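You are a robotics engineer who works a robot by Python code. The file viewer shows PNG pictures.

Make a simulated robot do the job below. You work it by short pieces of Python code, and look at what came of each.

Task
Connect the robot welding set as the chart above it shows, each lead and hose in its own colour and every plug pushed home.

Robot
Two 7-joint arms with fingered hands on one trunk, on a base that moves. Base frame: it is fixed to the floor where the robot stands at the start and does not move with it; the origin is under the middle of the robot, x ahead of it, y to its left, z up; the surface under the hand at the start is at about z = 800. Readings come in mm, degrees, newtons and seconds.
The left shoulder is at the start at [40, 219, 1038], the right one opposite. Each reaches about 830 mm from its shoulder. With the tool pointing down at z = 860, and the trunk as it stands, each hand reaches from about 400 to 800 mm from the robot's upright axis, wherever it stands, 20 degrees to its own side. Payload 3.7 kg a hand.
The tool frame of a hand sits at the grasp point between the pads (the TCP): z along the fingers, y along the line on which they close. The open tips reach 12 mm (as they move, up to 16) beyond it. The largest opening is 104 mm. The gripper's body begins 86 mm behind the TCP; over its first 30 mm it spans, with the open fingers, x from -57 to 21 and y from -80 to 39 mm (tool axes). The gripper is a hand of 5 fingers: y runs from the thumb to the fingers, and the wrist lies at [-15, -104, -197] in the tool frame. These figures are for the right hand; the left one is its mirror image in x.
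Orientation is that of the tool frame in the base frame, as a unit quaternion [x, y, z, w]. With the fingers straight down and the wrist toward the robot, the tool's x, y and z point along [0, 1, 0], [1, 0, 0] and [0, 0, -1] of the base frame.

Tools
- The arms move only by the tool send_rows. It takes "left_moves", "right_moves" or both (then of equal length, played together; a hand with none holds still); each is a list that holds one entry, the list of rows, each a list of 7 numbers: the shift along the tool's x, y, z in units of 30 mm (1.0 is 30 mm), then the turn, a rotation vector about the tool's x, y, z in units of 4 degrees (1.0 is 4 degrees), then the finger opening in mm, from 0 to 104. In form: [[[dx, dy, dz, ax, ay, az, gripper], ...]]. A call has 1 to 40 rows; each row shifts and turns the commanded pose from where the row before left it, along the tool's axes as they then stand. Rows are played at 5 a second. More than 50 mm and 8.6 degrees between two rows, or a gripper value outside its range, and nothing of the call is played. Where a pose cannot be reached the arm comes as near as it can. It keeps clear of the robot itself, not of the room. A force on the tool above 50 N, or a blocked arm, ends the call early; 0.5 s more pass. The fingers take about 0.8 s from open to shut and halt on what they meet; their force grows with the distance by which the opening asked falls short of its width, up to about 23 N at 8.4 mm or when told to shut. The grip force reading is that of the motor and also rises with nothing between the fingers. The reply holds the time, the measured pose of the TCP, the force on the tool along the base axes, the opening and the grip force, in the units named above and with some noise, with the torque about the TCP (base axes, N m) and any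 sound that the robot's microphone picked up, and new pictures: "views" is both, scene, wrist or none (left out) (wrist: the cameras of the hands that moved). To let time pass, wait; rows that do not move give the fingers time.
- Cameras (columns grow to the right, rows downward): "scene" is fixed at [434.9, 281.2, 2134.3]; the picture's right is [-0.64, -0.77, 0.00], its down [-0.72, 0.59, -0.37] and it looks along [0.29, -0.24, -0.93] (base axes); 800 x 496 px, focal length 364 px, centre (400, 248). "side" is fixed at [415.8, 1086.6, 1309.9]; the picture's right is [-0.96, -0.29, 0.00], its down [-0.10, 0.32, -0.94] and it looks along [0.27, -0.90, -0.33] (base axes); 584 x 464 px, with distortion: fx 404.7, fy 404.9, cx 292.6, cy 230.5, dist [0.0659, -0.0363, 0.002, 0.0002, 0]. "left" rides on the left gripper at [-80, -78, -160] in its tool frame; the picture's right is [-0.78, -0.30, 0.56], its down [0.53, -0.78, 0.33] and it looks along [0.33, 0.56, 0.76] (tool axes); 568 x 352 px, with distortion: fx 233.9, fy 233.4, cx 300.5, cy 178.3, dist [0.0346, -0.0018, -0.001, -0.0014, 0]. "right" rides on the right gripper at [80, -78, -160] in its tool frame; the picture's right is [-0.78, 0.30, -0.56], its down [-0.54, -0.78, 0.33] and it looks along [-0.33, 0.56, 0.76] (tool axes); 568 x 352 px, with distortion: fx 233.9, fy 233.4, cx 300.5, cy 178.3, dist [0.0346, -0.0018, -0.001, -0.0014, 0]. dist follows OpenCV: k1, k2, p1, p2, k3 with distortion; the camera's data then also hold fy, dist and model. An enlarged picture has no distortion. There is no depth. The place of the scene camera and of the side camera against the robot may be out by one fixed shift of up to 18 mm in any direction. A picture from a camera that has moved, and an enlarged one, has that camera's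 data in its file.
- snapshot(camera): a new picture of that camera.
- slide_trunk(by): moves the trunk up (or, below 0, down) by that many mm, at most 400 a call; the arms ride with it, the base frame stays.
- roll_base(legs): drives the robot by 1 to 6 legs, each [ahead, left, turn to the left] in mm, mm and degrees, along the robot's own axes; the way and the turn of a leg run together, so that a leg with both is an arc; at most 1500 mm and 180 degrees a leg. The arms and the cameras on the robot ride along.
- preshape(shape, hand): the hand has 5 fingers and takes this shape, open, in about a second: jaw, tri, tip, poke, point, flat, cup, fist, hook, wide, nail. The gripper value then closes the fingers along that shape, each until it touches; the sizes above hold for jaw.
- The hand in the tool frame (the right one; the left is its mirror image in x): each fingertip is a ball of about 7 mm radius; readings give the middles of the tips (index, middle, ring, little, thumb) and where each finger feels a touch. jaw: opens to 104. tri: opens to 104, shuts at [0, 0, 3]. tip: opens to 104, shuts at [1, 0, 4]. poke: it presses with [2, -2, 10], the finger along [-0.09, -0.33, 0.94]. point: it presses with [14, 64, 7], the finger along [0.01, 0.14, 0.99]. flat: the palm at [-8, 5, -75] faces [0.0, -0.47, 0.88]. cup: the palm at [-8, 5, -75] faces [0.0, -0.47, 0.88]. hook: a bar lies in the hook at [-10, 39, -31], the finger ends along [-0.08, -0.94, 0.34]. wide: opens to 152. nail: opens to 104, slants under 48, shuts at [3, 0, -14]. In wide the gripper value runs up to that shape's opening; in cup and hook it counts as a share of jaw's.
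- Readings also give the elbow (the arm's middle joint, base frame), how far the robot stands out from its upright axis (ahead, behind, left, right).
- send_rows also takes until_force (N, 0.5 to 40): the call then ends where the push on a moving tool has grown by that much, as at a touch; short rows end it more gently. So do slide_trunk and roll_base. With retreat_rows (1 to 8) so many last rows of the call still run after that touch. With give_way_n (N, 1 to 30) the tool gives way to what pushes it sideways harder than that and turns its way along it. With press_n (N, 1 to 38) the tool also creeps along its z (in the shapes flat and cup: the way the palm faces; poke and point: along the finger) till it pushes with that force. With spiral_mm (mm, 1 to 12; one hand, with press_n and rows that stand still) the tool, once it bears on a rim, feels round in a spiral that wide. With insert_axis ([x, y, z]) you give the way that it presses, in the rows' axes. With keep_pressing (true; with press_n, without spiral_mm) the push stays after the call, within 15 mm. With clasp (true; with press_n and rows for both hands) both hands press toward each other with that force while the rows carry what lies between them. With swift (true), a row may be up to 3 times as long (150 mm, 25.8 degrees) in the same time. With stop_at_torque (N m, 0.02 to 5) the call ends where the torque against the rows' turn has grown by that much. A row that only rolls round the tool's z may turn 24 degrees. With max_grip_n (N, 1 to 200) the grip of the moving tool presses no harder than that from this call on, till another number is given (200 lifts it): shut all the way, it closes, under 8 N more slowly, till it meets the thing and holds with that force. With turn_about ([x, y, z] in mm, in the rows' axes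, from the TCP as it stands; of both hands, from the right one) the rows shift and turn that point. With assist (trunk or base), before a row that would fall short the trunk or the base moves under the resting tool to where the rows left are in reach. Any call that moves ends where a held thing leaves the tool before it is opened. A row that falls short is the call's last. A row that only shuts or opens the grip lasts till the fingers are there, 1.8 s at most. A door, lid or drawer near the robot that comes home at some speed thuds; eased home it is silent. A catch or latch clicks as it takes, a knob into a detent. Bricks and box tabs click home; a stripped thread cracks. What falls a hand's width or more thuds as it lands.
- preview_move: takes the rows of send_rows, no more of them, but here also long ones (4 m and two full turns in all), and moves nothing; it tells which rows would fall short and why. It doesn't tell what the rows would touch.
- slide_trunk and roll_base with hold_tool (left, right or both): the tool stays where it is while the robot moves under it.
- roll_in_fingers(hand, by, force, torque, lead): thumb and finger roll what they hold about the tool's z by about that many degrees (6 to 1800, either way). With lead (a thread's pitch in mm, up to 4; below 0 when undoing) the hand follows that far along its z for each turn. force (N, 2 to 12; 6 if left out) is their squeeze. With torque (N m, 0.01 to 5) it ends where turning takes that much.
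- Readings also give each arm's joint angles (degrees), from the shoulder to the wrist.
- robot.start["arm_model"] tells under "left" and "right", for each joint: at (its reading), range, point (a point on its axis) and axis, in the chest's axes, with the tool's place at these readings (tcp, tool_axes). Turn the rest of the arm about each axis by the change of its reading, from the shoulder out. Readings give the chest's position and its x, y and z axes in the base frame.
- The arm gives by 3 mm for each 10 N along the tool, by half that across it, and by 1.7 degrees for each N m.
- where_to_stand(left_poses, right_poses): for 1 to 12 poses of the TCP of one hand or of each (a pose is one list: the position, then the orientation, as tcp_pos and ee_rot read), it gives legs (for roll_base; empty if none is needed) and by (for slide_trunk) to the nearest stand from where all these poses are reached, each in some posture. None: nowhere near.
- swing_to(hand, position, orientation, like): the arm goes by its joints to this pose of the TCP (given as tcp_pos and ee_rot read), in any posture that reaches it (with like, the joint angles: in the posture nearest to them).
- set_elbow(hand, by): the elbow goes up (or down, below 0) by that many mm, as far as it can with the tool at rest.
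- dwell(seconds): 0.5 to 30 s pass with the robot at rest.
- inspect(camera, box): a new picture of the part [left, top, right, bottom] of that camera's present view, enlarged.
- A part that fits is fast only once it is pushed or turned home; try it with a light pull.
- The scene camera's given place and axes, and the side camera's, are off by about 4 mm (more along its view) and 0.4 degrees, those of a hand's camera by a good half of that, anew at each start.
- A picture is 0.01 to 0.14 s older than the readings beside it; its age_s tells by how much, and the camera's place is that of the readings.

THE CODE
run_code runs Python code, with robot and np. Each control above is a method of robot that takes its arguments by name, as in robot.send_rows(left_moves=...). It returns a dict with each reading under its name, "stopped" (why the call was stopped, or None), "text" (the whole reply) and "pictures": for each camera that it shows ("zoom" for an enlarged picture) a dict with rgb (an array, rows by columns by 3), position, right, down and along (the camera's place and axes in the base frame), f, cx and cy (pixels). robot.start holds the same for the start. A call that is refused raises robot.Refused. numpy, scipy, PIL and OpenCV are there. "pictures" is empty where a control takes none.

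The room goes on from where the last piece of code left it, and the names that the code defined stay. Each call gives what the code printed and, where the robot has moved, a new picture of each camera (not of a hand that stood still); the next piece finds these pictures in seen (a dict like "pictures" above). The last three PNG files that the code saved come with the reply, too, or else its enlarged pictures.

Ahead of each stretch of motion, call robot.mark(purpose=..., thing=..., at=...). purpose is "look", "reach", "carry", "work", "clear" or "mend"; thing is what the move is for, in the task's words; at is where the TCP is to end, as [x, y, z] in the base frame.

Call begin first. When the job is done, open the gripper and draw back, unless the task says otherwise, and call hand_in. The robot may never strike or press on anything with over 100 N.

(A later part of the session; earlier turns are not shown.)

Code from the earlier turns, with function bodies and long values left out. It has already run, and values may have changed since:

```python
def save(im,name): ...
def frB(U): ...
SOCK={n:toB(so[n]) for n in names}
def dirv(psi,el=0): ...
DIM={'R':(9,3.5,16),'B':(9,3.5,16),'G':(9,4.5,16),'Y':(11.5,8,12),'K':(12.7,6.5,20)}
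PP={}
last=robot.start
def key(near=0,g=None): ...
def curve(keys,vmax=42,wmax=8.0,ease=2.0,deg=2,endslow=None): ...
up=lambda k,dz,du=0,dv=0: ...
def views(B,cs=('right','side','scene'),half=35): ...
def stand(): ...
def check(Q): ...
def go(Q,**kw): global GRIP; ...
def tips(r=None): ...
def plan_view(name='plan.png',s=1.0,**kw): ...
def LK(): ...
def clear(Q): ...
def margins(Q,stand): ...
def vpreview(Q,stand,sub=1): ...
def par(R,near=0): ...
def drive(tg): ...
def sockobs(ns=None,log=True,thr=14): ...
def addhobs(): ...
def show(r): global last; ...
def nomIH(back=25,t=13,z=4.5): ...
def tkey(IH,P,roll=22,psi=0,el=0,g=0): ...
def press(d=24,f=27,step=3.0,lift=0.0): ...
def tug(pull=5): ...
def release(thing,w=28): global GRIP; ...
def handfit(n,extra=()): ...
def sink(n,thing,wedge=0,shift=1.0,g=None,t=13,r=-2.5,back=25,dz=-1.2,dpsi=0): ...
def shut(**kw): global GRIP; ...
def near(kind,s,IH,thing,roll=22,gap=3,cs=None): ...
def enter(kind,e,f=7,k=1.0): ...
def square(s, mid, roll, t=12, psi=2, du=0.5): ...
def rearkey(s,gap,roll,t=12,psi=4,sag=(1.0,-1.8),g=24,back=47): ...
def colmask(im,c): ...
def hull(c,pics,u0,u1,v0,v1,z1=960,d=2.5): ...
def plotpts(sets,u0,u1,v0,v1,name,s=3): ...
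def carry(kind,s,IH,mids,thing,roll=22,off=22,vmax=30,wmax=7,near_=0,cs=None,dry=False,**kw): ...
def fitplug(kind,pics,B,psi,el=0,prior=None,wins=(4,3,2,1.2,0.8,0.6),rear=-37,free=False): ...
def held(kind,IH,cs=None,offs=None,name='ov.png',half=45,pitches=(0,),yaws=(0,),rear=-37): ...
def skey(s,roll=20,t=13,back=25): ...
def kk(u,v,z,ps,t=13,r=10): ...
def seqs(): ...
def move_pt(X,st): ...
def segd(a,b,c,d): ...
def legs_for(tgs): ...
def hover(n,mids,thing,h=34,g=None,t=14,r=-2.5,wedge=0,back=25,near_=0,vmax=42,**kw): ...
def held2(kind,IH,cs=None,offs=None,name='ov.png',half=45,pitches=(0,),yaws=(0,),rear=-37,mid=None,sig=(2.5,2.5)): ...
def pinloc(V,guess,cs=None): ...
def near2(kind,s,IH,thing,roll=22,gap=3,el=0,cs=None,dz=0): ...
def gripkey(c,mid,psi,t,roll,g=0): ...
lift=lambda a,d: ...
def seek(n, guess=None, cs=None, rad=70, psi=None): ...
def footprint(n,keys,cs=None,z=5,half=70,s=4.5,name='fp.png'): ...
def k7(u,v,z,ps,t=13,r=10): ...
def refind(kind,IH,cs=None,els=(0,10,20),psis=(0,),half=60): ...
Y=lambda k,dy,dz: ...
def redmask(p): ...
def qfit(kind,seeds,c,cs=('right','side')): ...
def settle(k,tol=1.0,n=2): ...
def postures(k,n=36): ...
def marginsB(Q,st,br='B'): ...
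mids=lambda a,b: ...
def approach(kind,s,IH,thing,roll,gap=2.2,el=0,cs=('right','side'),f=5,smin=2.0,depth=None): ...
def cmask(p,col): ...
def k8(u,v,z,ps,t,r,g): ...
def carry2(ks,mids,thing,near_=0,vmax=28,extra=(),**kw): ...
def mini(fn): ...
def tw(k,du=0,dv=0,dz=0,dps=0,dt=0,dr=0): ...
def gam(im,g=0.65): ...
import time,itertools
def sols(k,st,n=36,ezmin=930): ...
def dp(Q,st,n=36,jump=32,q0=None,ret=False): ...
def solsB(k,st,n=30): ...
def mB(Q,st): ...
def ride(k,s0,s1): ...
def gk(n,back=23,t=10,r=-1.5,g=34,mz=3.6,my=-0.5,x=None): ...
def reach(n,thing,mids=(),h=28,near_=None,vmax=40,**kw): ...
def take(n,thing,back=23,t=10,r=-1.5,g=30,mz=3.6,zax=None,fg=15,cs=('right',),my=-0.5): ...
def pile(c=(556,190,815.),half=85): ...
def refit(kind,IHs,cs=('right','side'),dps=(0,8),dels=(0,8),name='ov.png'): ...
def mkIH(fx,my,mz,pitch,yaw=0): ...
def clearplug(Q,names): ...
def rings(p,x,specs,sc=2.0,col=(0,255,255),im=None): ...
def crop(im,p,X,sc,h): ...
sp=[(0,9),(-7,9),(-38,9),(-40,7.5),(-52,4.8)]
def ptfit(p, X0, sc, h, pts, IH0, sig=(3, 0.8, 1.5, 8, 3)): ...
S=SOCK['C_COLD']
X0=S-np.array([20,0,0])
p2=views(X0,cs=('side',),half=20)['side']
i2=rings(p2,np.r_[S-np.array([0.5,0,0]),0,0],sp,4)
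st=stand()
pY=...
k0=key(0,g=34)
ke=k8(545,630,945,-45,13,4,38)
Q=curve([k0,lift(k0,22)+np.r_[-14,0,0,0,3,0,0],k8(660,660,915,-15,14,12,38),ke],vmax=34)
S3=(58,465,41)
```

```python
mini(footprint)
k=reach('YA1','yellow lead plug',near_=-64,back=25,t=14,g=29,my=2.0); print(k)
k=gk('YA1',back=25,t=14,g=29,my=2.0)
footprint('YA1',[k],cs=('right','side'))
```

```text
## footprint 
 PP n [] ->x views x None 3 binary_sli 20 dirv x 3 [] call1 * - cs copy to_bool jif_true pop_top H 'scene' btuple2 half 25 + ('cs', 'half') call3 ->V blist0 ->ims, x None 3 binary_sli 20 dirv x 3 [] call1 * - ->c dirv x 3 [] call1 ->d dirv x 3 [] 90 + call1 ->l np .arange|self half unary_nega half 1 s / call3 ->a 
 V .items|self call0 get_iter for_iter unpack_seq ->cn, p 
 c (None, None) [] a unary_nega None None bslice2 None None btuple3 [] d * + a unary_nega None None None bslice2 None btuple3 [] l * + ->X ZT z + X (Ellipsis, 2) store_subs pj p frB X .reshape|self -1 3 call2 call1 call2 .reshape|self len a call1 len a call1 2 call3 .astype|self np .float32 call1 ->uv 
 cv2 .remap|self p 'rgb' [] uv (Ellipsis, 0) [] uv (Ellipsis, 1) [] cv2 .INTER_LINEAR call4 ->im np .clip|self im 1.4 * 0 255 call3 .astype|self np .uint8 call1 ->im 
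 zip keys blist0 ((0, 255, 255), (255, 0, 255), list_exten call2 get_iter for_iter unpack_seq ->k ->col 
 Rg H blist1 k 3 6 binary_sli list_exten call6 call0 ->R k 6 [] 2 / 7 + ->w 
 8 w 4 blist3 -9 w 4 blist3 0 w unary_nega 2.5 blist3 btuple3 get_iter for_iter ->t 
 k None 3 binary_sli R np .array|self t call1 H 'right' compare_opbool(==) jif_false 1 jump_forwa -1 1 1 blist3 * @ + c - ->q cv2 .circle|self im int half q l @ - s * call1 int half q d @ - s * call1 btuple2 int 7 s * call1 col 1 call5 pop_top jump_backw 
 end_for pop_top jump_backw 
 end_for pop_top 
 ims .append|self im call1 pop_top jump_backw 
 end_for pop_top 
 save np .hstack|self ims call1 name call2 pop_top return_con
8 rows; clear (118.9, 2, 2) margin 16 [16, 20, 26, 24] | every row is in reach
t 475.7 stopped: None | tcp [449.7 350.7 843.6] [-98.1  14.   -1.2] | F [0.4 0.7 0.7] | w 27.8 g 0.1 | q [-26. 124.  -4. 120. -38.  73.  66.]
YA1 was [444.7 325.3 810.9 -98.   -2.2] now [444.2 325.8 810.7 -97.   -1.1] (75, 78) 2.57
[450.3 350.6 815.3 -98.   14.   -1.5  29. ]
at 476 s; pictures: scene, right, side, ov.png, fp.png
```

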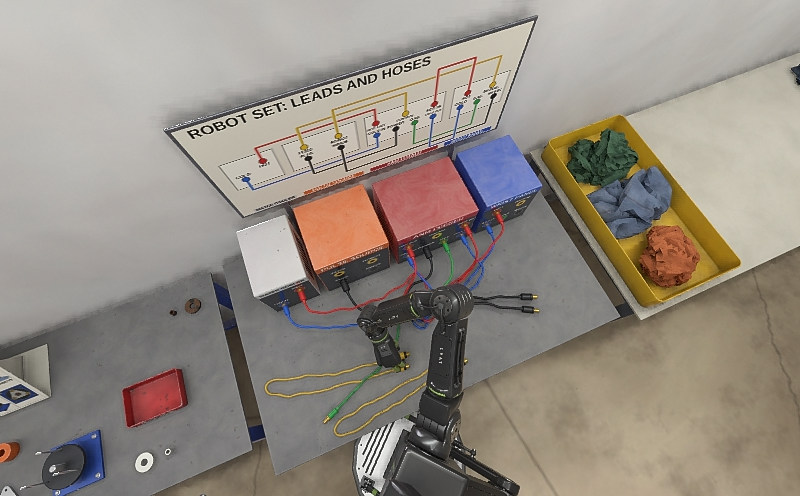

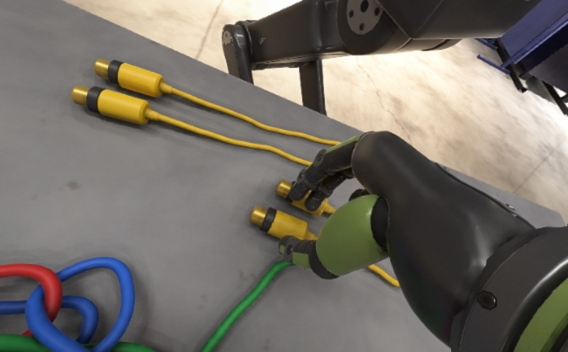

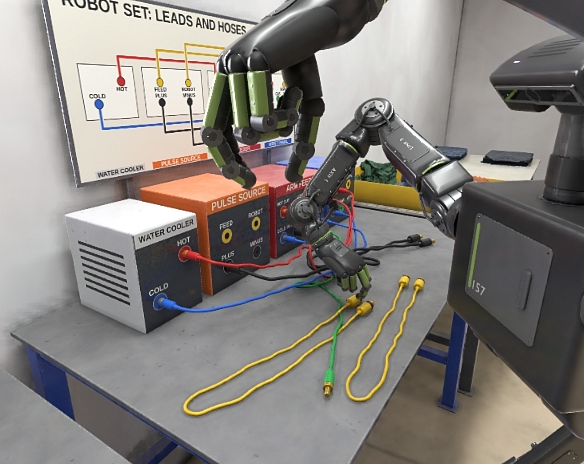

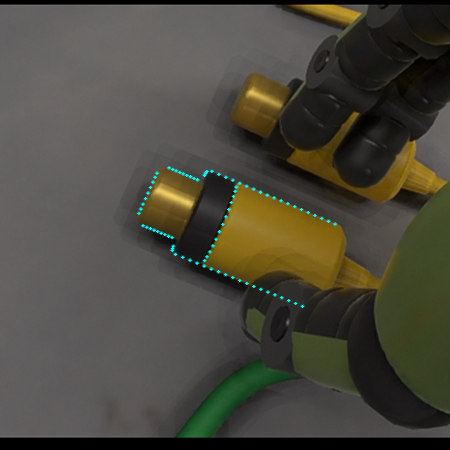

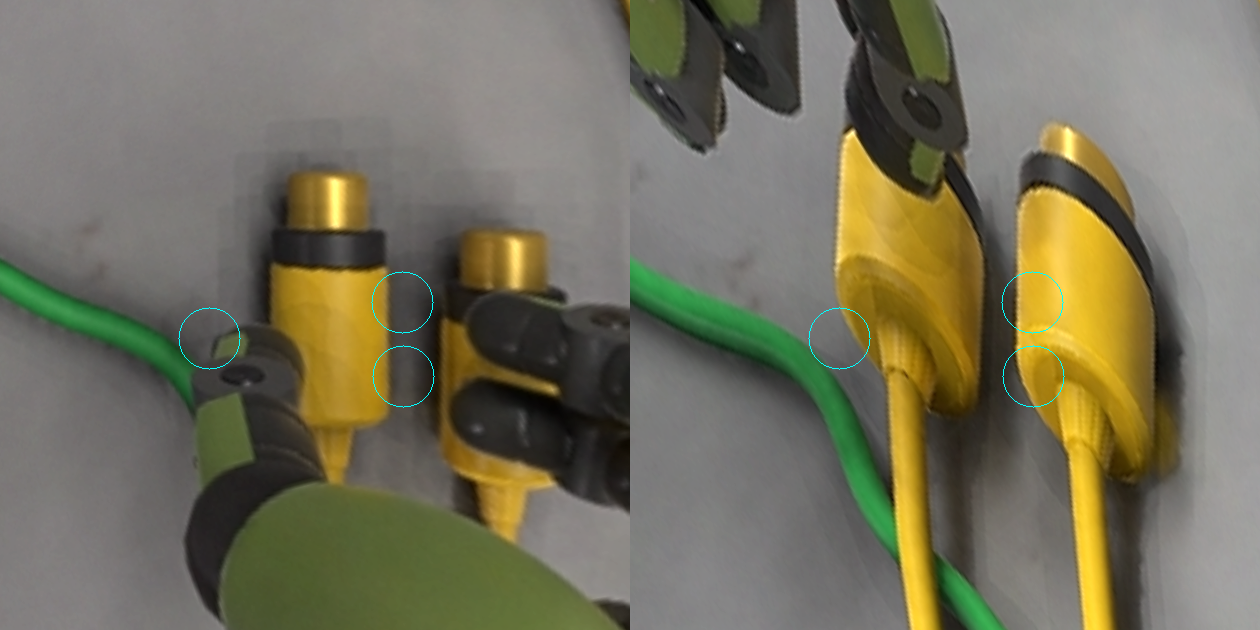

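```python
xh,IH=take('YA1','yellow lead plug',back=25,t=14,g=28,my=1.6,zax=811.0,mz=3.6,cs=('right','side'))
T=np.array(last['right_fingertips'])[[0,1,4]]
gap=(T[0,1]+T[1,1])/2-T[2,1]; print('tip gap',gap)
for roll in (10,15,20):
    kh=tkey(IH,SOCK['FEED'],roll=roll); print(roll,kh,clear([kh]),mB([kh],stand()))
mid_=IH[0]-IH[1]*IH[0][0]/IH[1][0]
if 27<gap<37 and abs(mid_[1])<5 and 1<mid_[2]<7:
    ks=tkey(IH,SOCK['FEED']-np.array([12+13,0,0]),roll=18)
    k0=key(-97,g=0)
    r=carry2(ks,[up(k0,35,4,2),k8(520,375,925,-60,14,6,0),k8(630,425,955,-15,14,14,0)],'yellow lead plug to FEED',near_=-97,vmax=28)
    xh,IH=refit('Y',[IH],dps=(-4,4),dels=(-3,4)); print(xh[:3]+12*dirv(xh[3],xh[4])-SOCK['FEED'])
```

```text
t 476.8 stopped: None | tcp [450.3 350.9 814.1] [-97.2  14.1  -1.8] | F [-0.5 -0.7  0.5] | w 26.7 g 0.1 | q [-34. 124.  -1. 119. -40.  69.  65.]
aim [449.  351.3 814.4 -97.   14.   -1.5  28. ] off [-1.3  0.3  0.3]
t 478.2 stopped: None | tcp [448.  350.5 815.1] [-97.1  14.1  -1.6] | F [0.7 0.4 0.4] | w 16.6 g 14.7 | q [-34. 124.  -1. 119. -40.  69.  65.]
   > right_mean force: [0.04, -0.09, 0.28]
   > right_touch: [[8.1, 12.2, 4.4], [-8.9, 12.1, 0.9], -, -, [-0.9, -9.7, 2.1]]
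tips z [813.7 809.4 811.2] tool [[7.9, 16.0, 3.9], [-7.6, 16.2, 4.4], [-0.3, -14.0, 3.6]]
held [445.6 324.9 810.4 -96.   -4.5] (112, 127) 2.14 hand off [-1.  -0.5  0.2] in hand [23.8 -0.9 10.8] pitch 18.6 yaw -1.2 mid [ 0.  -0.4  2.8]
tip gap 30.1
10 [739.2 436.4 947.1  -1.3  18.4  10.    0. ] (17.3, 0, 7) [15]
15 [739.2 436.2 947.   -1.3  18.3  15.    0. ] (17.3, 0, 7) [19]
20 [739.2 436.  946.9  -1.3  18.1  20.    0. ] (17.3, 0, 7) [22]
18 rows; clear (42.3, 17, 7) margin 16 [24, 25, 21, 19, 18, 17, 16, 16, 22] | every row is in reach
path clearance (42.3, 17, 7) aim [714.2 436.  947.   -1.3  18.2  18.    0. ]
t 482.3 stopped: None | tcp [714.5 437.6 945.9] [-1.1 18.1 18.1] | F [-0.1 -0.7 -0.3] | w 15.8 g 14.5 | q [-35. 131.  24.  96. -80.  84. -13.]
   > right_touch: [[7.9, 12.0, 5.1], [-8.2, 12.0, 2.3], -, -, [-0.2, -10.2, 2.9]]
tips z [940.  934.8 948. ] tool [[8.2, 15.7, 3.8], [-8.4, 15.8, 4.1], [-0.1, -15.3, 2.9]]
fit [742.5 437.7 943.7   0.2   0.1] 2.4 in hand [25.9  0.1 10.9] pitch 18.4 yaw -1.2 mid [0.  0.7 2.2]
[-10.7   0.5  -0.8]
at 482 s; pictures: scene, right, side, ov.png
```

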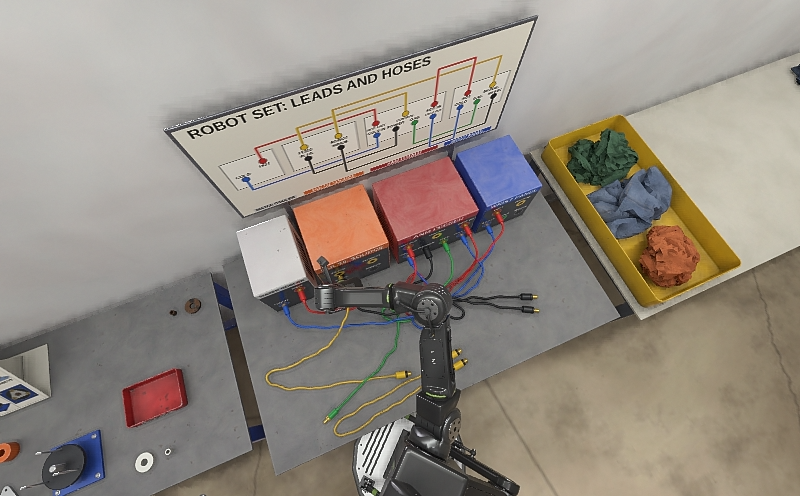

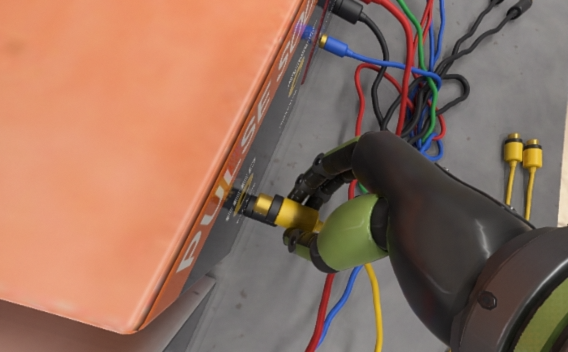

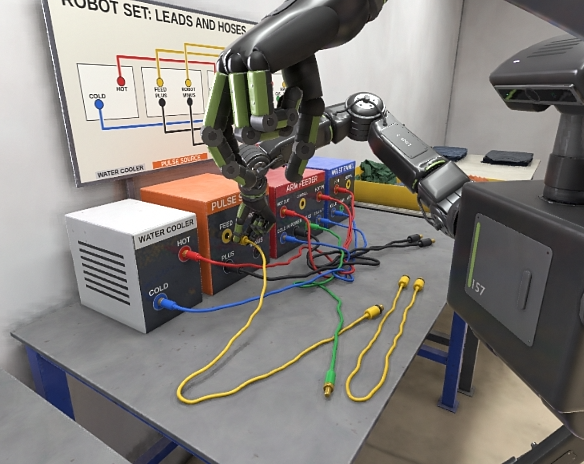

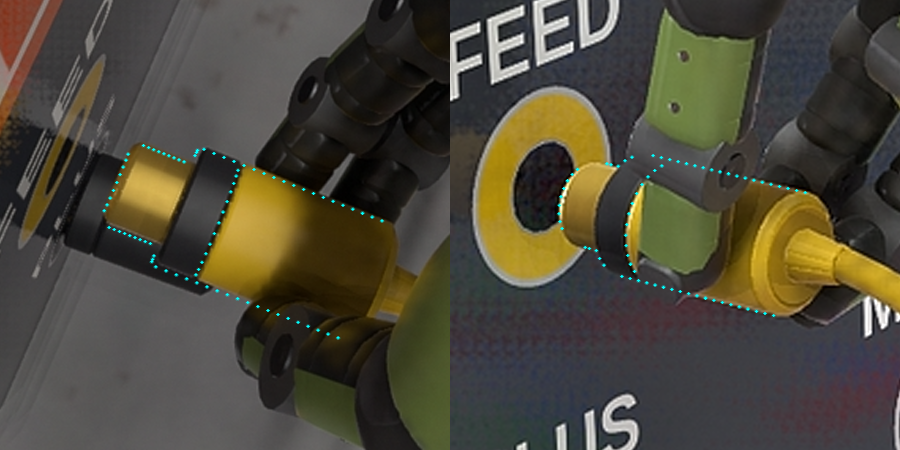

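```python
xh,IH,e=approach('Y','FEED',IH,'yellow lead plug into FEED',roll=18,gap=2.5,el=0.0,smin=1.5)
print(xh,e,IH); print(key(0))
```

```text
aim [722.7 437.2 946.8  -1.3  18.   18.    0. ] home clearance (19.2, 0, 7)
t 483.0 stopped: None | tcp [722.6 439.5 948. ] [-1.2 18.2 18.1] | F [-0.3 -0.8 -0.7] | w 15.9 g 15.0 | q [-36. 131.  24.  94. -80.  84. -14.]
   > right_touch: [[8.0, 11.8, 5.1], [-8.9, 10.8, 1.3], -, -, [0.2, -10.0, 1.4]]
near [751.  436.7 944.9   0.1   0.1] 2.18 tip [-2.2 -0.5  0.4]
t 484.8 stopped: stopped in row 7 (right hand): the force on the tool changed by as much as was asked; the commanded pose now lies on the row's line, as far along as the tool got | tcp [730.2 438.7 946.5] [-1.2 18.1 17.9] | F [ 1.8  0.5 -0.4] | w 15.9 g 14.9 | q [-37. 131.  25.  92. -80.  83. -15.]
   > right_touch: [[8.4, 11.6, 4.6], [-7.3, 10.6, 0.8], -, -, [0.2, -9.7, 2.1]]
tips z [940.7 935.5 948.5] tool [[8.2, 15.7, 3.8], [-9.2, 14.8, 4.1], [-0.1, -15.3, 2.9]]
in [757.8 435.3 942.6  -1.4  -2.1] 2.39 tip [ 4.6 -2.2 -2.4]
[757.8 435.3 942.6  -1.4  -2.1] [ 4.6 -2.2 -2.4] (array([25.4,  3.9, 11.3]), array([0.9, 0. , 0.3]))
[730.2 438.7 946.5  -1.2  18.1  17.9   0. ]
at 485 s; pictures: scene, right, side, ov.png
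```

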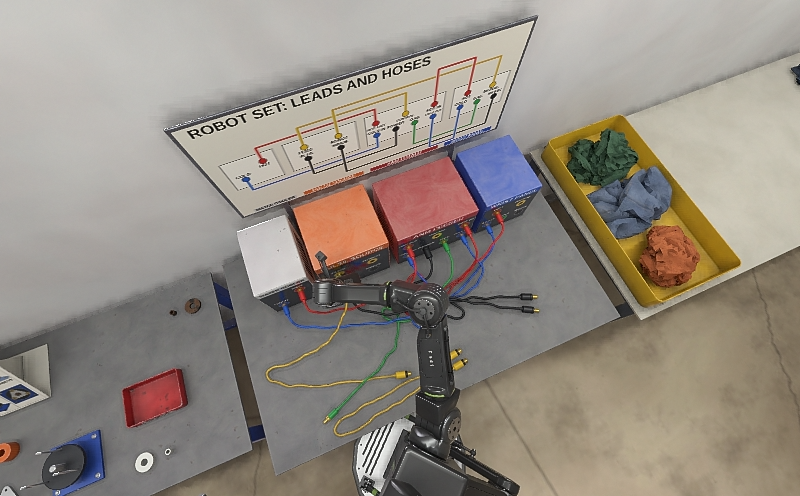

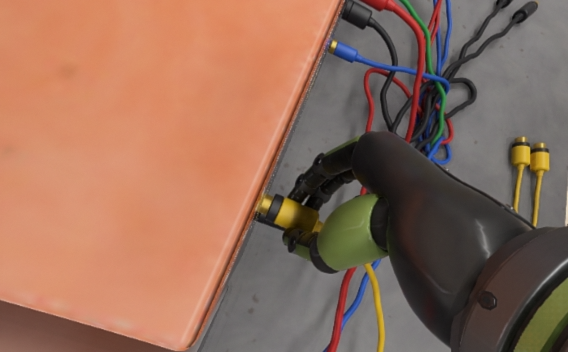

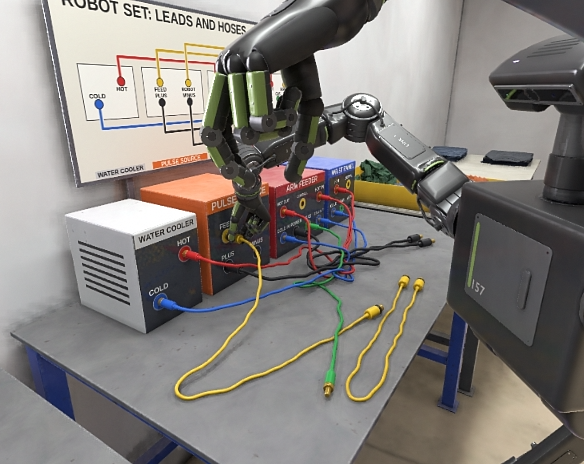

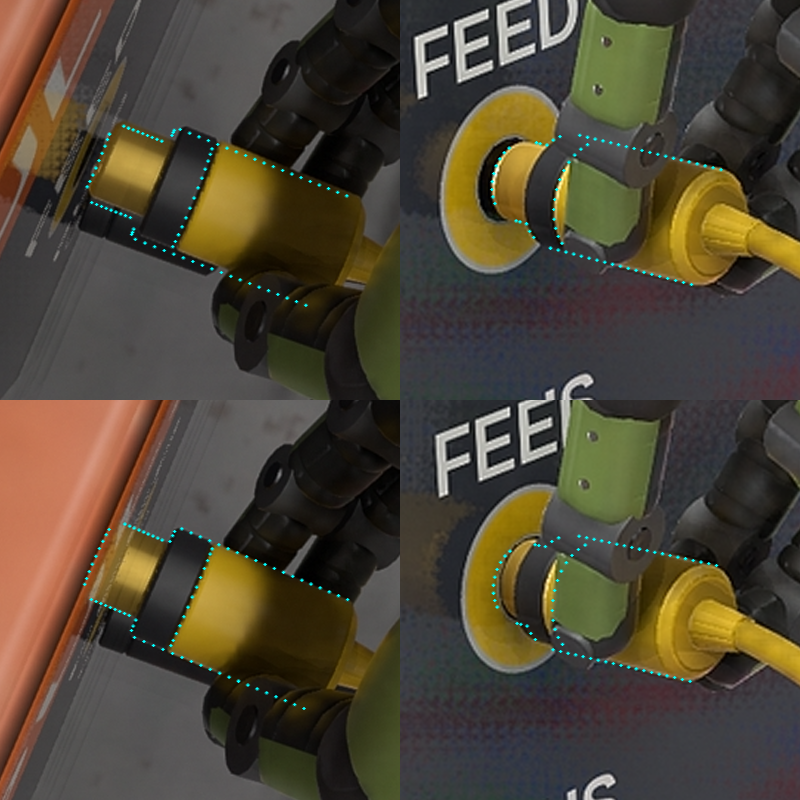

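```python
def home(s,d=21,f=28,dv=0,dz=0.5,dt=0,pre=1.0):
    k0=key(0,g=0)
    go([tw(k0,pre/2),tw(k0,pre)],max_grip_n=200)
    k0=key(0,g=0)
    Q=[tw(k0,d_,dv*min(1,d_/6),dz*min(1,d_/6),0,dt*min(1,d_/9)) for d_ in np.arange(3,d+1,3.)]
    r=go(Q,until_force=f); tips(); return r
def look(s,kind,half=30):
    S=SOCK[s]; X0=S-np.array([20,0,0]); V=views(X0,cs=('right','side'),half=half); ims=[]
    r_=DIM[kind][0]
    for c_,p in V.items():
        sc=3 if c_=='side' else 2.4
        im=rings(p,np.r_[S-np.array([0.5,0,0]),0,0],[(0,r_),(-38,r_)],sc); ims.append(crop(im,p,X0,sc,380))
    save(np.hstack(ims),'ov.png')
r=home('FEED',d=21,dz=0.8); look('FEED','Y')
```

```text
t 485.5 stopped: None | tcp [730.2 438.5 946.8] [-1.3 18.1 18. ] | F [ 0.5 -0.2 -1. ] | w 15.5 g 23.4 | q [-37. 131.  25.  91. -79.  83. -16.]
   > right_touch: [[9.1, 12.2, 4.7], [-8.3, 10.5, 0.4], -, -, [0.5, -10.2, 2.5]]
t 487.3 stopped: None | tcp [743.  438.2 947.4] [-1.8 17.3 17.8] | F [-19.8  -2.8  -2.7] | w 15.4 g 22.8 | q [-40. 132.  25.  87. -78.  83. -19.]
   > right_touch: [[8.2, 12.2, 4.0], [-8.9, 11.6, 2.1], -, -, [-3.5, -9.3, 0.8]]
   > heard: snap
tips z [941.4 936.  948.6] tool [[8.7, 15.6, 4.0], [-10.3, 16.2, 3.9], [-4.6, -13.9, 1.9]]
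at 487 s; pictures: scene, right, left, side, ov.png
```

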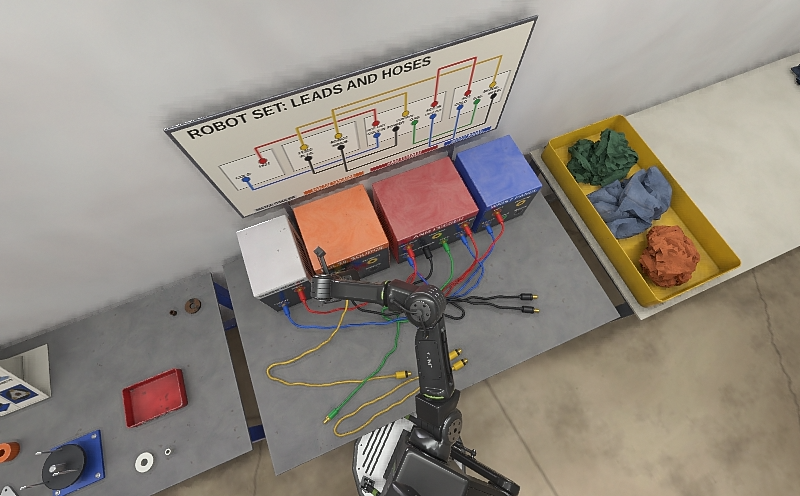

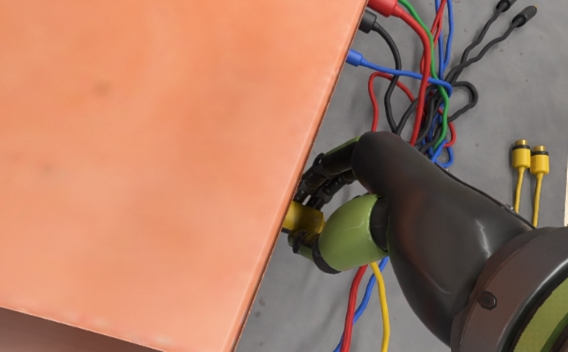

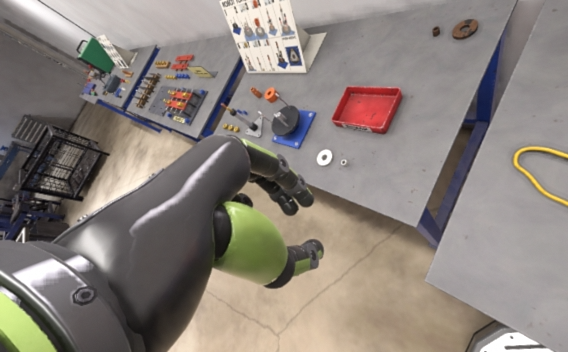

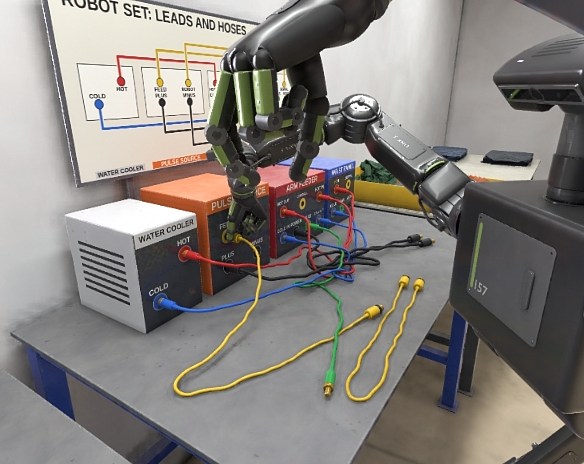

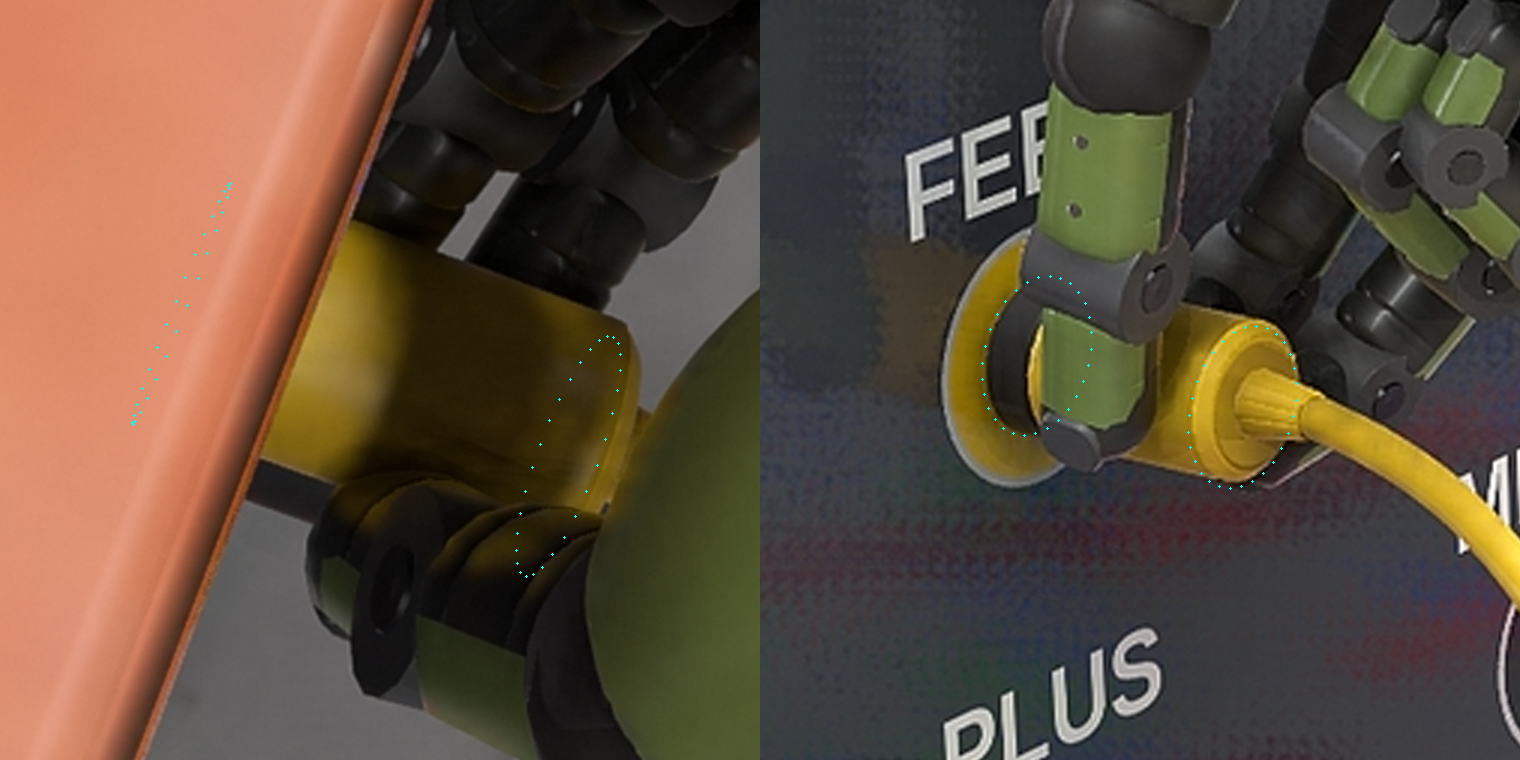

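```python
k0=key(0,g=0)
robot.mark(purpose='work',thing='yellow lead plug in FEED, light pull',at=frB(tw(k0,-6)[:3]).tolist())
tug(5); tips(); look('FEED','Y')
PP['G2']=np.array([355,640,808.5,117,0.])
kg=gk('G2',t=10,g=30); print(kg, stand())
def best(Q,st): return [int(max([s[2] for s in sols(k,st,30)]+[-1])) for k in Q]
for s_ in (stand(),(0,465,41,1075),(-50,465,41,1075),(-50,500,20,1075),(0,400,41,1075),(0,350,30,1075),(60,350,30,1075),(85,250,30,1150),(0,600,60,1075),(-80,600,30,1075),(60,300,60,1075),(60,380,80,1075)):
    print(np.round(s_),'B',mB([kg,up(kg,80)],s_),'any',best([kg,up(kg,80)],s_))
for q,e,m in sorted(sols(kg,stand(),24),key=lambda s:s[0][0]): print('     ',q.round(0),e.round(0),round(m))
plan_view('plan.png',1.3,u0=230,v0=-430,v1=830)
```

```text
t 488.4 stopped: None | tcp [740.6 437.2 946.2] [-1.3 18.3 18. ] | F [ 5.3 -0.9 -1.6] | w 15.7 g 23.2 | q [-38. 132.  24.  90. -79.  83. -17.]
   > right_touch: [[9.4, 13.7, 4.8], [-8.2, 12.0, 2.1], -, -, [-1.3, -9.5, 0.4]]
tips z [940.8 934.7 947.7] tool [[10.2, 16.0, 3.9], [-8.3, 16.0, 4.5], [-3.1, -13.1, 1.8]]
[366.1 619.1 812.1 117.   10.   -1.5  30. ] (np.float64(64.2894276881439), np.float64(463.15163768201325), np.float64(41.62733097129413), np.float64(1072.3))
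[  64.  463.   42. 1072.] B [-1, -1] any [-1, -1]
[   0  465   41 1075] B [-1, 1] any [3, 1]
[ -50  465   41 1075] B [3, 7] any [9, 7]
[ -50  500   20 1075] B [-1, -1] any [20, 18]
[   0  400   41 1075] B [-1, -1] any [15, 13]
[   0  350   30 1075] B [-1, -1] any [32, 32]
[  60  350   30 1075] B [-1, -1] any [29, 27]
[  85  250   30 1150] B [-1, -1] any [14, 15]
[   0  600   60 1075] B [-1, -1] any [-1, -1]
[ -80  600   30 1075] B [6, 4] any [6, 4]
[  60  300   60 1075] B [-1, -1] any [17, 15]
[  60  380   80 1075] B [-1, -1] any [-1, -1]
at 488 s; pictures: scene, left, side, ov.png, plan.png
```

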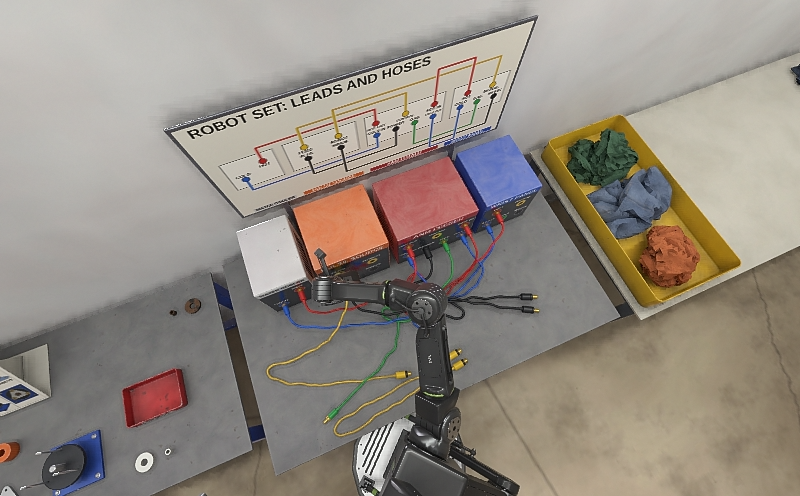

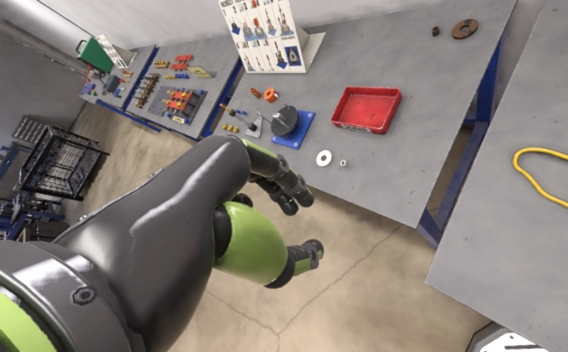

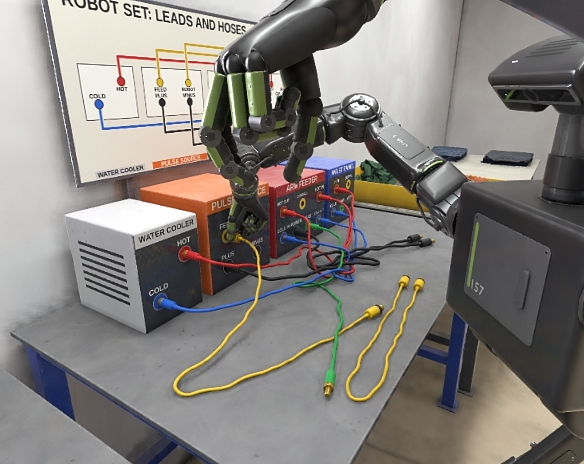

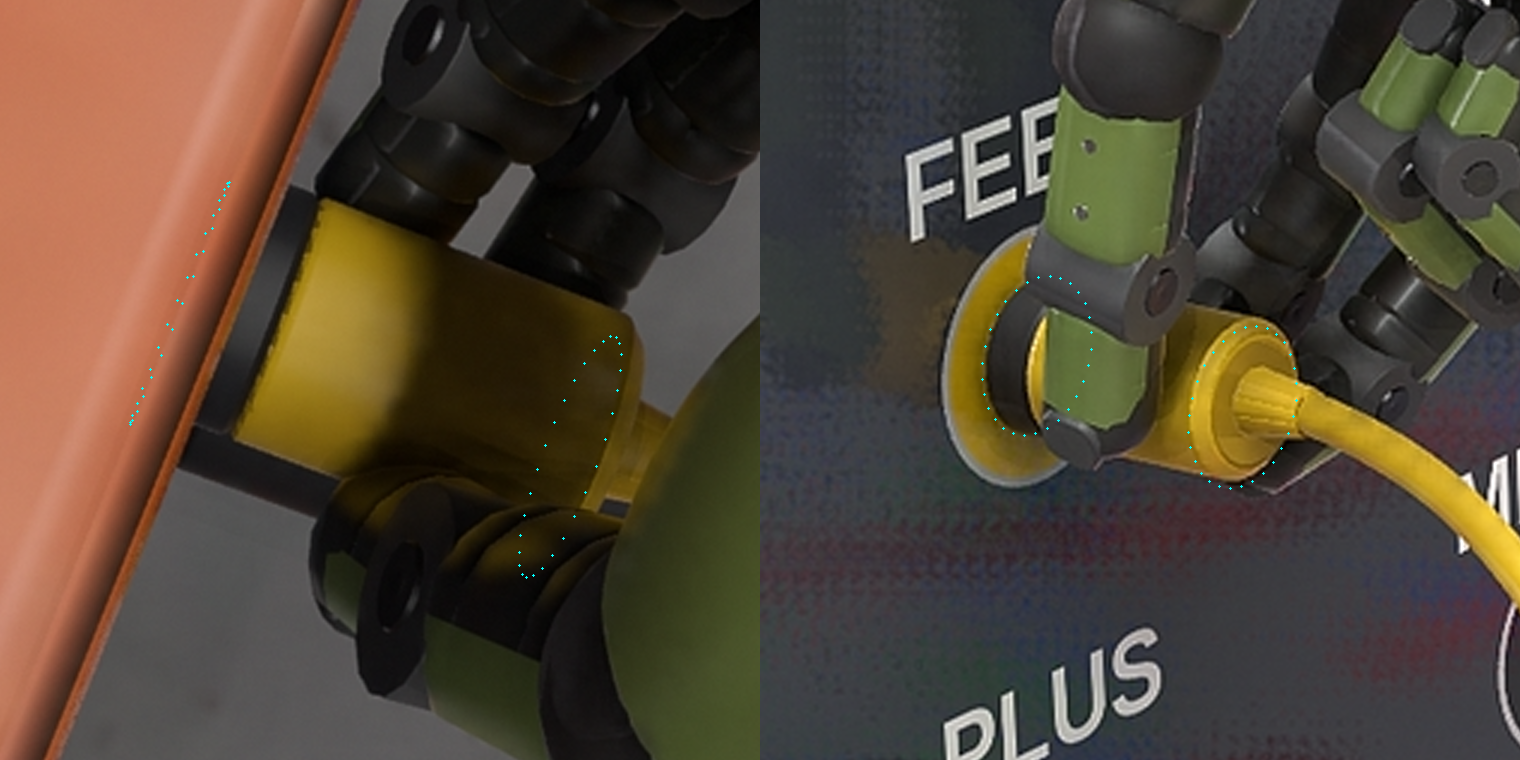

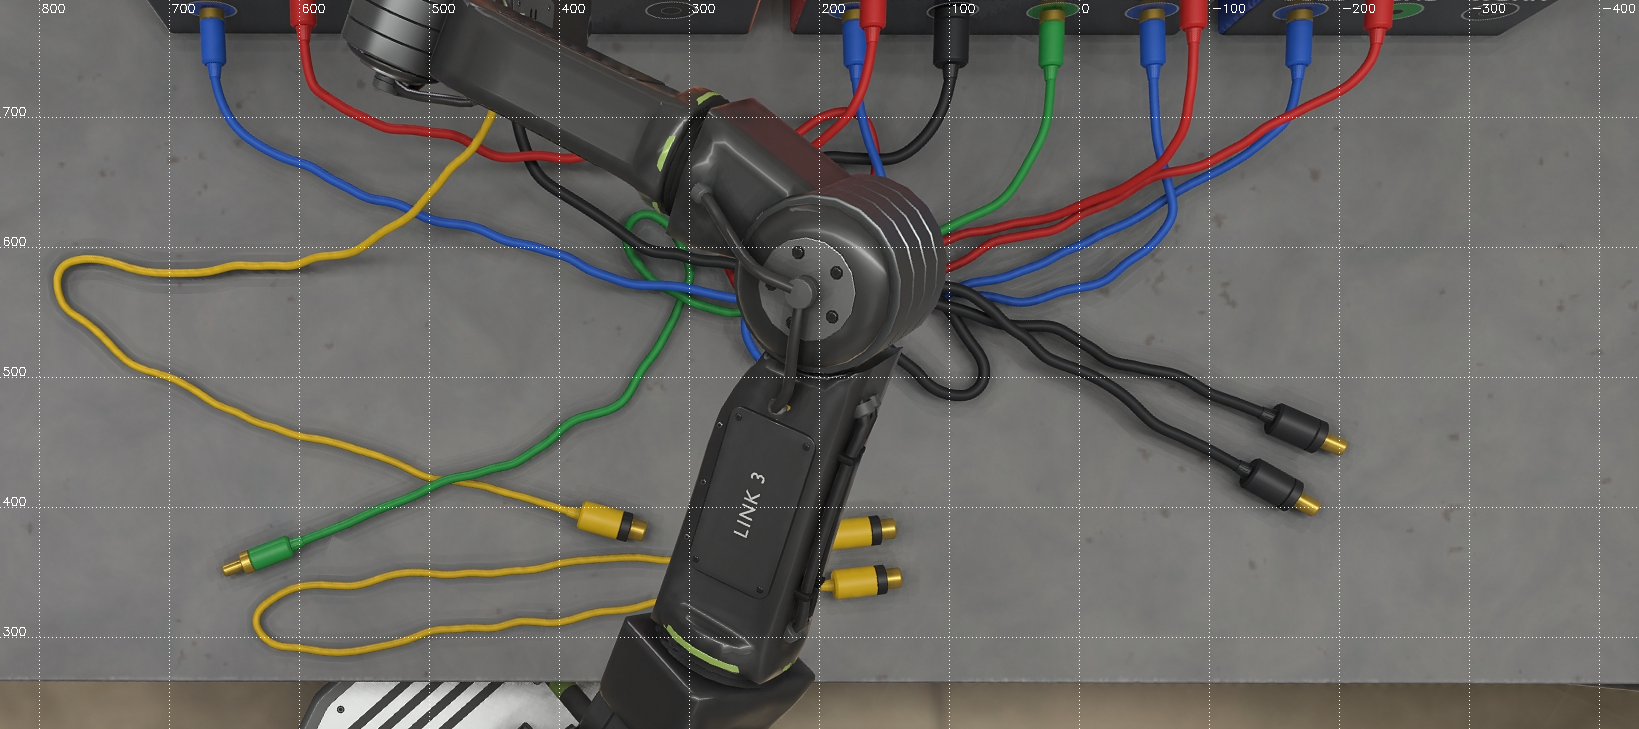

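```python
TK={'G2':kg,'WGAS':k8(742,-218,862,0,12,22,0),'KB1':k8(455,-165,816,-110,14,-1,0),'KB2':k8(415,-140,816,-118,14,-1,0),'pull':k8(410,-340,835,-105,14,0,0),'MINUS':k8(740,317,863,0,20,22,0),'WORK':k8(740,-288,863,0,16,22,0),'YA2':k8(390,365,815,-104,14,-1,0),'CTRL':k8(740,72,947,0,16,18,0),'YB':k8(360,178,815,-83,14,-1,0),'ROBOT':k8(740,317,947,0,16,18,0),'SIG':k8(740,-268,947,0,16,18,0)}
print(' '*22,' '.join('%7s'%n for n in TK))
for ub,vb in ((80,150),(80,250),(70,330),(60,400)):
  for hd in (10,20,30,40,50,60):
    for zc in (1100,):
        s_=(ub,vb,hd,zc); a_=mB(list(TK.values()),s_); b_=best(list(TK.values()),s_)
        print('%-22s'%str(s_),' '.join('%3d/%3d'%(x,y) for x,y in zip(a_,b_)))
```

```text
G2    WGAS     KB1     KB2    pull   MINUS    WORK     YA2    CTRL      YB   ROBOT     SIG
(80, 150, 10, 1100)     -1/ -1   3/ 36   9/ 19  12/ 22  26/ 28  -1/ -1   5/ 41  -1/  0  -1/ 26  -1/ 29  -1/ -1  11/ 32
(80, 150, 20, 1100)     -1/ -1  16/ 35  23/ 23  31/ 31  30/ 37  -1/ 12  20/ 40  -1/ 17  -1/ 26  -1/ 34  -1/ -1  28/ 32
(80, 150, 30, 1100)     -1/ -1  43/ 43  34/ 34  26/ 26  27/ 41  -1/ 29  47/ 47  -1/ 31  12/ 21  -1/ 31  -1/ 21  39/ 39
(80, 150, 40, 1100)     -1/ 10  38/ 41  31/ 31  23/ 23  20/ 43  -1/ 29  34/ 37  -1/ 41  25/ 25  -1/ 23  -1/ 21  29/ 33
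(80, 150, 50, 1100)     -1/ 23  25/ 30  21/ 30  18/ 22  27/ 47   3/ 26  24/ 24  -1/ 44  28/ 28   6/ 15   4/ 18  16/ 26
(80, 150, 60, 1100)     -1/ 34  21/ 21  20/ 31  20/ 24  27/ 51  14/ 24  26/ 26   2/ 39  28/ 31   8/  8  17/ 17  17/ 18
(80, 250, 10, 1100)     -1/ -1  -1/ 41  13/ 21  20/ 20  26/ 35  -1/ 20  -1/ 29  -1/ 23  -1/ 27  -1/ 31  -1/ 11   8/ 40
(80, 250, 20, 1100)     -1/  5  14/ 38  30/ 30  32/ 32  31/ 38  -1/ 32  11/ 44  -1/ 35  10/ 25  -1/ 25  -1/ 24  27/ 36
(80, 250, 30, 1100)     -1/ 15  46/ 46  33/ 35  33/ 36  31/ 41  -1/ 29  50/ 50  -1/ 40  24/ 24   1/ 17  -1/ 24  41/ 41
(80, 250, 40, 1100)     -1/ 24  37/ 40  27/ 37  23/ 35  31/ 47   4/ 27  38/ 39  -1/ 38  32/ 32   9/  9   5/ 20  31/ 36
(80, 250, 50, 1100)     -1/ 32  27/ 27  23/ 43  21/ 37  30/ 46  16/ 25  35/ 35   4/ 29  30/ 31   2/  2  18/ 18  23/ 26
(80, 250, 60, 1100)     -1/ 27  30/ 30  31/ 48  31/ 40   8/ 40  35/ 35  16/ 23  12/ 21  15/ 35  -1/ -1  27/ 27  23/ 23
(70, 330, 10, 1100)     -1/ 10  -1/ -1   9/ 28  20/ 29   5/ 28  -1/ 33  -1/ -1  -1/ 34   2/ 29  -1/ 27  -1/ 26  -1/ -1
(70, 330, 20, 1100)     -1/ 18  -1/ 23  29/ 32  32/ 34  28/ 32  -1/ 31  -1/ -1  -1/ 36  16/ 24   3/ 18  -1/ 25  -1/ -1
(70, 330, 30, 1100)     -1/ 25  34/ 35  32/ 35  31/ 36  36/ 36   2/ 29  -1/ -1  -1/ 36  32/ 32  11/ 11   3/ 22  25/ 25
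(70, 330, 40, 1100)     -1/ 27  38/ 38  30/ 37  25/ 39  38/ 38  12/ 28  -1/ -1   4/ 27  34/ 34   4/  4  16/ 19  27/ 27
(70, 330, 50, 1100)     -1/ 20  35/ 35  32/ 47  31/ 47  17/ 31  29/ 29  -1/ -1  13/ 19  24/ 38  -1/ -1  27/ 27  19/ 19
(70, 330, 60, 1100)     -1/ 12   7/ 22  30/ 43  29/ 44  -1/ -1  36/ 36  -1/ -1  13/ 13  10/ 30  -1/ -1  28/ 28  -1/ -1
(60, 400, 10, 1100)     -1/ 20  -1/ -1   0/ 24  13/ 28  -1/ -1  -1/ 35  -1/ -1  -1/ 32   5/ 32   3/ 21  -1/ 27  -1/ -1
(60, 400, 20, 1100)     -1/ 24  -1/ -1  23/ 29  31/ 32  -1/ -1  -1/ 31  -1/ -1  -1/ 35  19/ 28  12/ 16  -1/ 25  -1/ -1
(60, 400, 30, 1100)     -1/ 20  -1/ -1  33/ 33  33/ 34  -1/ -1   9/ 30  -1/ -1   3/ 29  35/ 35  10/ 10  10/ 23  -1/ -1
(60, 400, 40, 1100)     -1/ 13  -1/ -1  36/ 38  32/ 42  -1/ -1  21/ 26  -1/ -1  12/ 21  36/ 37   4/  4  25/ 25  -1/ -1
(60, 400, 50, 1100)     -1/  6  -1/ -1  37/ 38  38/ 39  -1/ -1  38/ 38  -1/ -1  14/ 14  22/ 33   1/  1  30/ 30  -1/ -1
(60, 400, 60, 1100)     -1/ -1  -1/ -1  12/ 31  -1/ 29  -1/ -1  33/ 36  -1/ -1   9/  9  10/ 27  -1/ -1  29/ 33  -1/ -1
at 488 s; pictures: none, as the robot has not moved
```

```python
st=stand(); k0=key(0,g=34)
ke=k8(560,470,985,35,12,6,34)
Qr=curve([k0,lift(k0,25)+np.r_[-14,0,0,0,0,0,0],k8(660,450,990,8,16,12,34),ke],vmax=34)
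for S4 in ((80,250,45,1072),(80,250,50,1072),(80,270,42,1072),(70,290,42,1072)):
    Qv=np.array([ride(q,st,S4) for q in Qr]); kv=Qv[-1]
    Q1=curve([kv,k8(470,480,930,90,10,0,32),up(kg,60),kg],vmax=70,wmax=14,ease=0.1)
    Q2=curve([kg,up(kg,50),k8(450,560,930,60,12,0,0),k8(480,250,950,-30,12,0,0),k8(560,-100,920,-65,12,5,0),k8(630,-290,865,-55,14,12,0),k8(742,-218,862,0,12,22,0)],vmax=80,wmax=16,ease=0.1)
    Q=np.vstack([Qv[1::3],Qv[-1:],Q1,Q2]); print(S4,kv.round(0),len(Qv[1::3])+1,len(Q1),len(Q2))
    print('   ',vpreview(Q,S4)[:420])
    print('   ',dp(np.vstack([Qv[-1:],curve([kv,k8(470,480,930,90,10,0,32),up(kg,60),kg],vmax=40,wmax=8,ease=0.1)]),S4,jump=34))
```

```text
(80, 250, 45, 1072) [574. 286. 985.  38.  12.   6.  34.] 4 8 20
    right hand would fall short: row 8, 9, 10, 11, 12, 13, 14, 15, 16, 17, 18, 19, 20, 21 (row 8: joint 1, 2 at its end (1 is at the shoulder); short by 11.0 mm and 2.0 degrees; another posture of the arm reaches the last pose; with assist the robot looks for a place from which the rows are in reach)
    (10.1, 14)
(80, 250, 50, 1072) [569. 329. 985.  43.  12.   6.  34.] 4 7 20
    right hand would fall short: row 8, 9, 10, 11, 12, 13, 14, 15, 16, 17, 18, 19, 20 (row 8: joint 1, 2 at its end (1 is at the shoulder); short by 16.0 mm and 3.0 degrees; another posture of the arm reaches the last pose; with assist the robot looks for a place from which the rows are in reach)
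    (10.1, 14)
(80, 270, 42, 1072) [576. 280. 985.  35.  12.   6.  34.] 4 8 20
    right hand would fall short: row 8, 9, 10, 11, 12, 13, 14, 15, 16, 17, 18, 19, 20, 21 (row 8: joint 1, 2 at its end (1 is at the shoulder); short by 11.0 mm and 2.0 degrees; another posture of the arm reaches the last pose; with assist the robot looks for a place from which the rows are in reach)
    (10.1, 15)
(70, 290, 42, 1072) [566. 300. 985.  35.  12.   6.  34.] 4 8 20
    right hand would fall short: row 9, 10, 11, 12, 13, 14, 15, 16, 17, 18, 19, 20, 21 (row 9: joint 1, 2 at its end (1 is at the shoulder); short by 42.0 mm and 9.0 degrees; another posture of the arm reaches the last pose; with assist the robot looks for a place from which the rows are in reach)
    (10.1, 15)
at 488 s; pictures: scene, side
```

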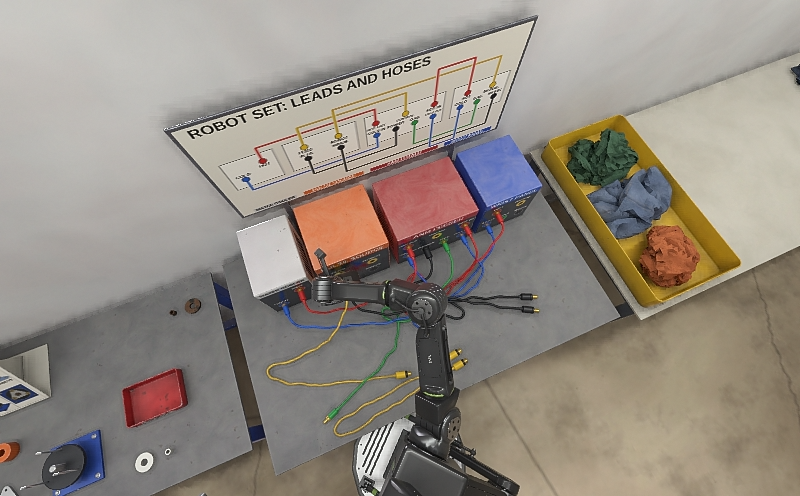

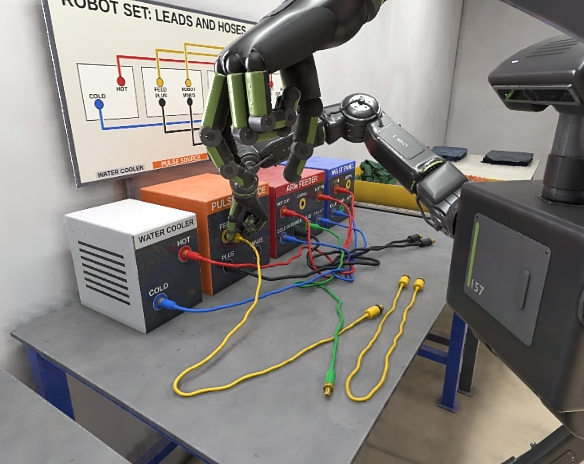

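```python
out=[]
for s_ in itertools.product((-200,-150,-100,-50),(500,560,620,680),(25,35,45,55),(1072,)):
    m=mB([kg,up(kg,70),tw(kg,60,-60,120,-50)],s_); out.append((min(m),s_,m))
out.sort(key=lambda t:-t[0])
for o in out[:18]: print(o)
```

```text
(23, (-200, 620, 35, 1072), [25, 23, 29])
(22, (-200, 680, 35, 1072), [24, 22, 27])
(20, (-200, 560, 45, 1072), [21, 20, 26])
(18, (-200, 500, 45, 1072), [18, 25, 23])
(18, (-200, 680, 25, 1072), [18, 26, 23])
(18, (-150, 680, 25, 1072), [20, 18, 23])
(17, (-200, 500, 55, 1072), [19, 17, 24])
(17, (-200, 620, 45, 1072), [19, 17, 22])
(17, (-200, 680, 45, 1072), [19, 17, 21])
(16, (-150, 560, 35, 1072), [16, 17, 21])
(15, (-200, 560, 35, 1072), [15, 22, 19])
(15, (-150, 500, 45, 1072), [17, 15, 22])
(14, (-200, 560, 55, 1072), [16, 14, 19])
(13, (-200, 680, 55, 1072), [16, 13, 14])
(13, (-150, 620, 25, 1072), [13, 19, 18])
(13, (-150, 620, 35, 1072), [14, 13, 18])
(12, (-200, 620, 55, 1072), [14, 12, 17])
(11, (-150, 680, 35, 1072), [13, 11, 16])
at 488 s; pictures: none, as the robot has not moved
```

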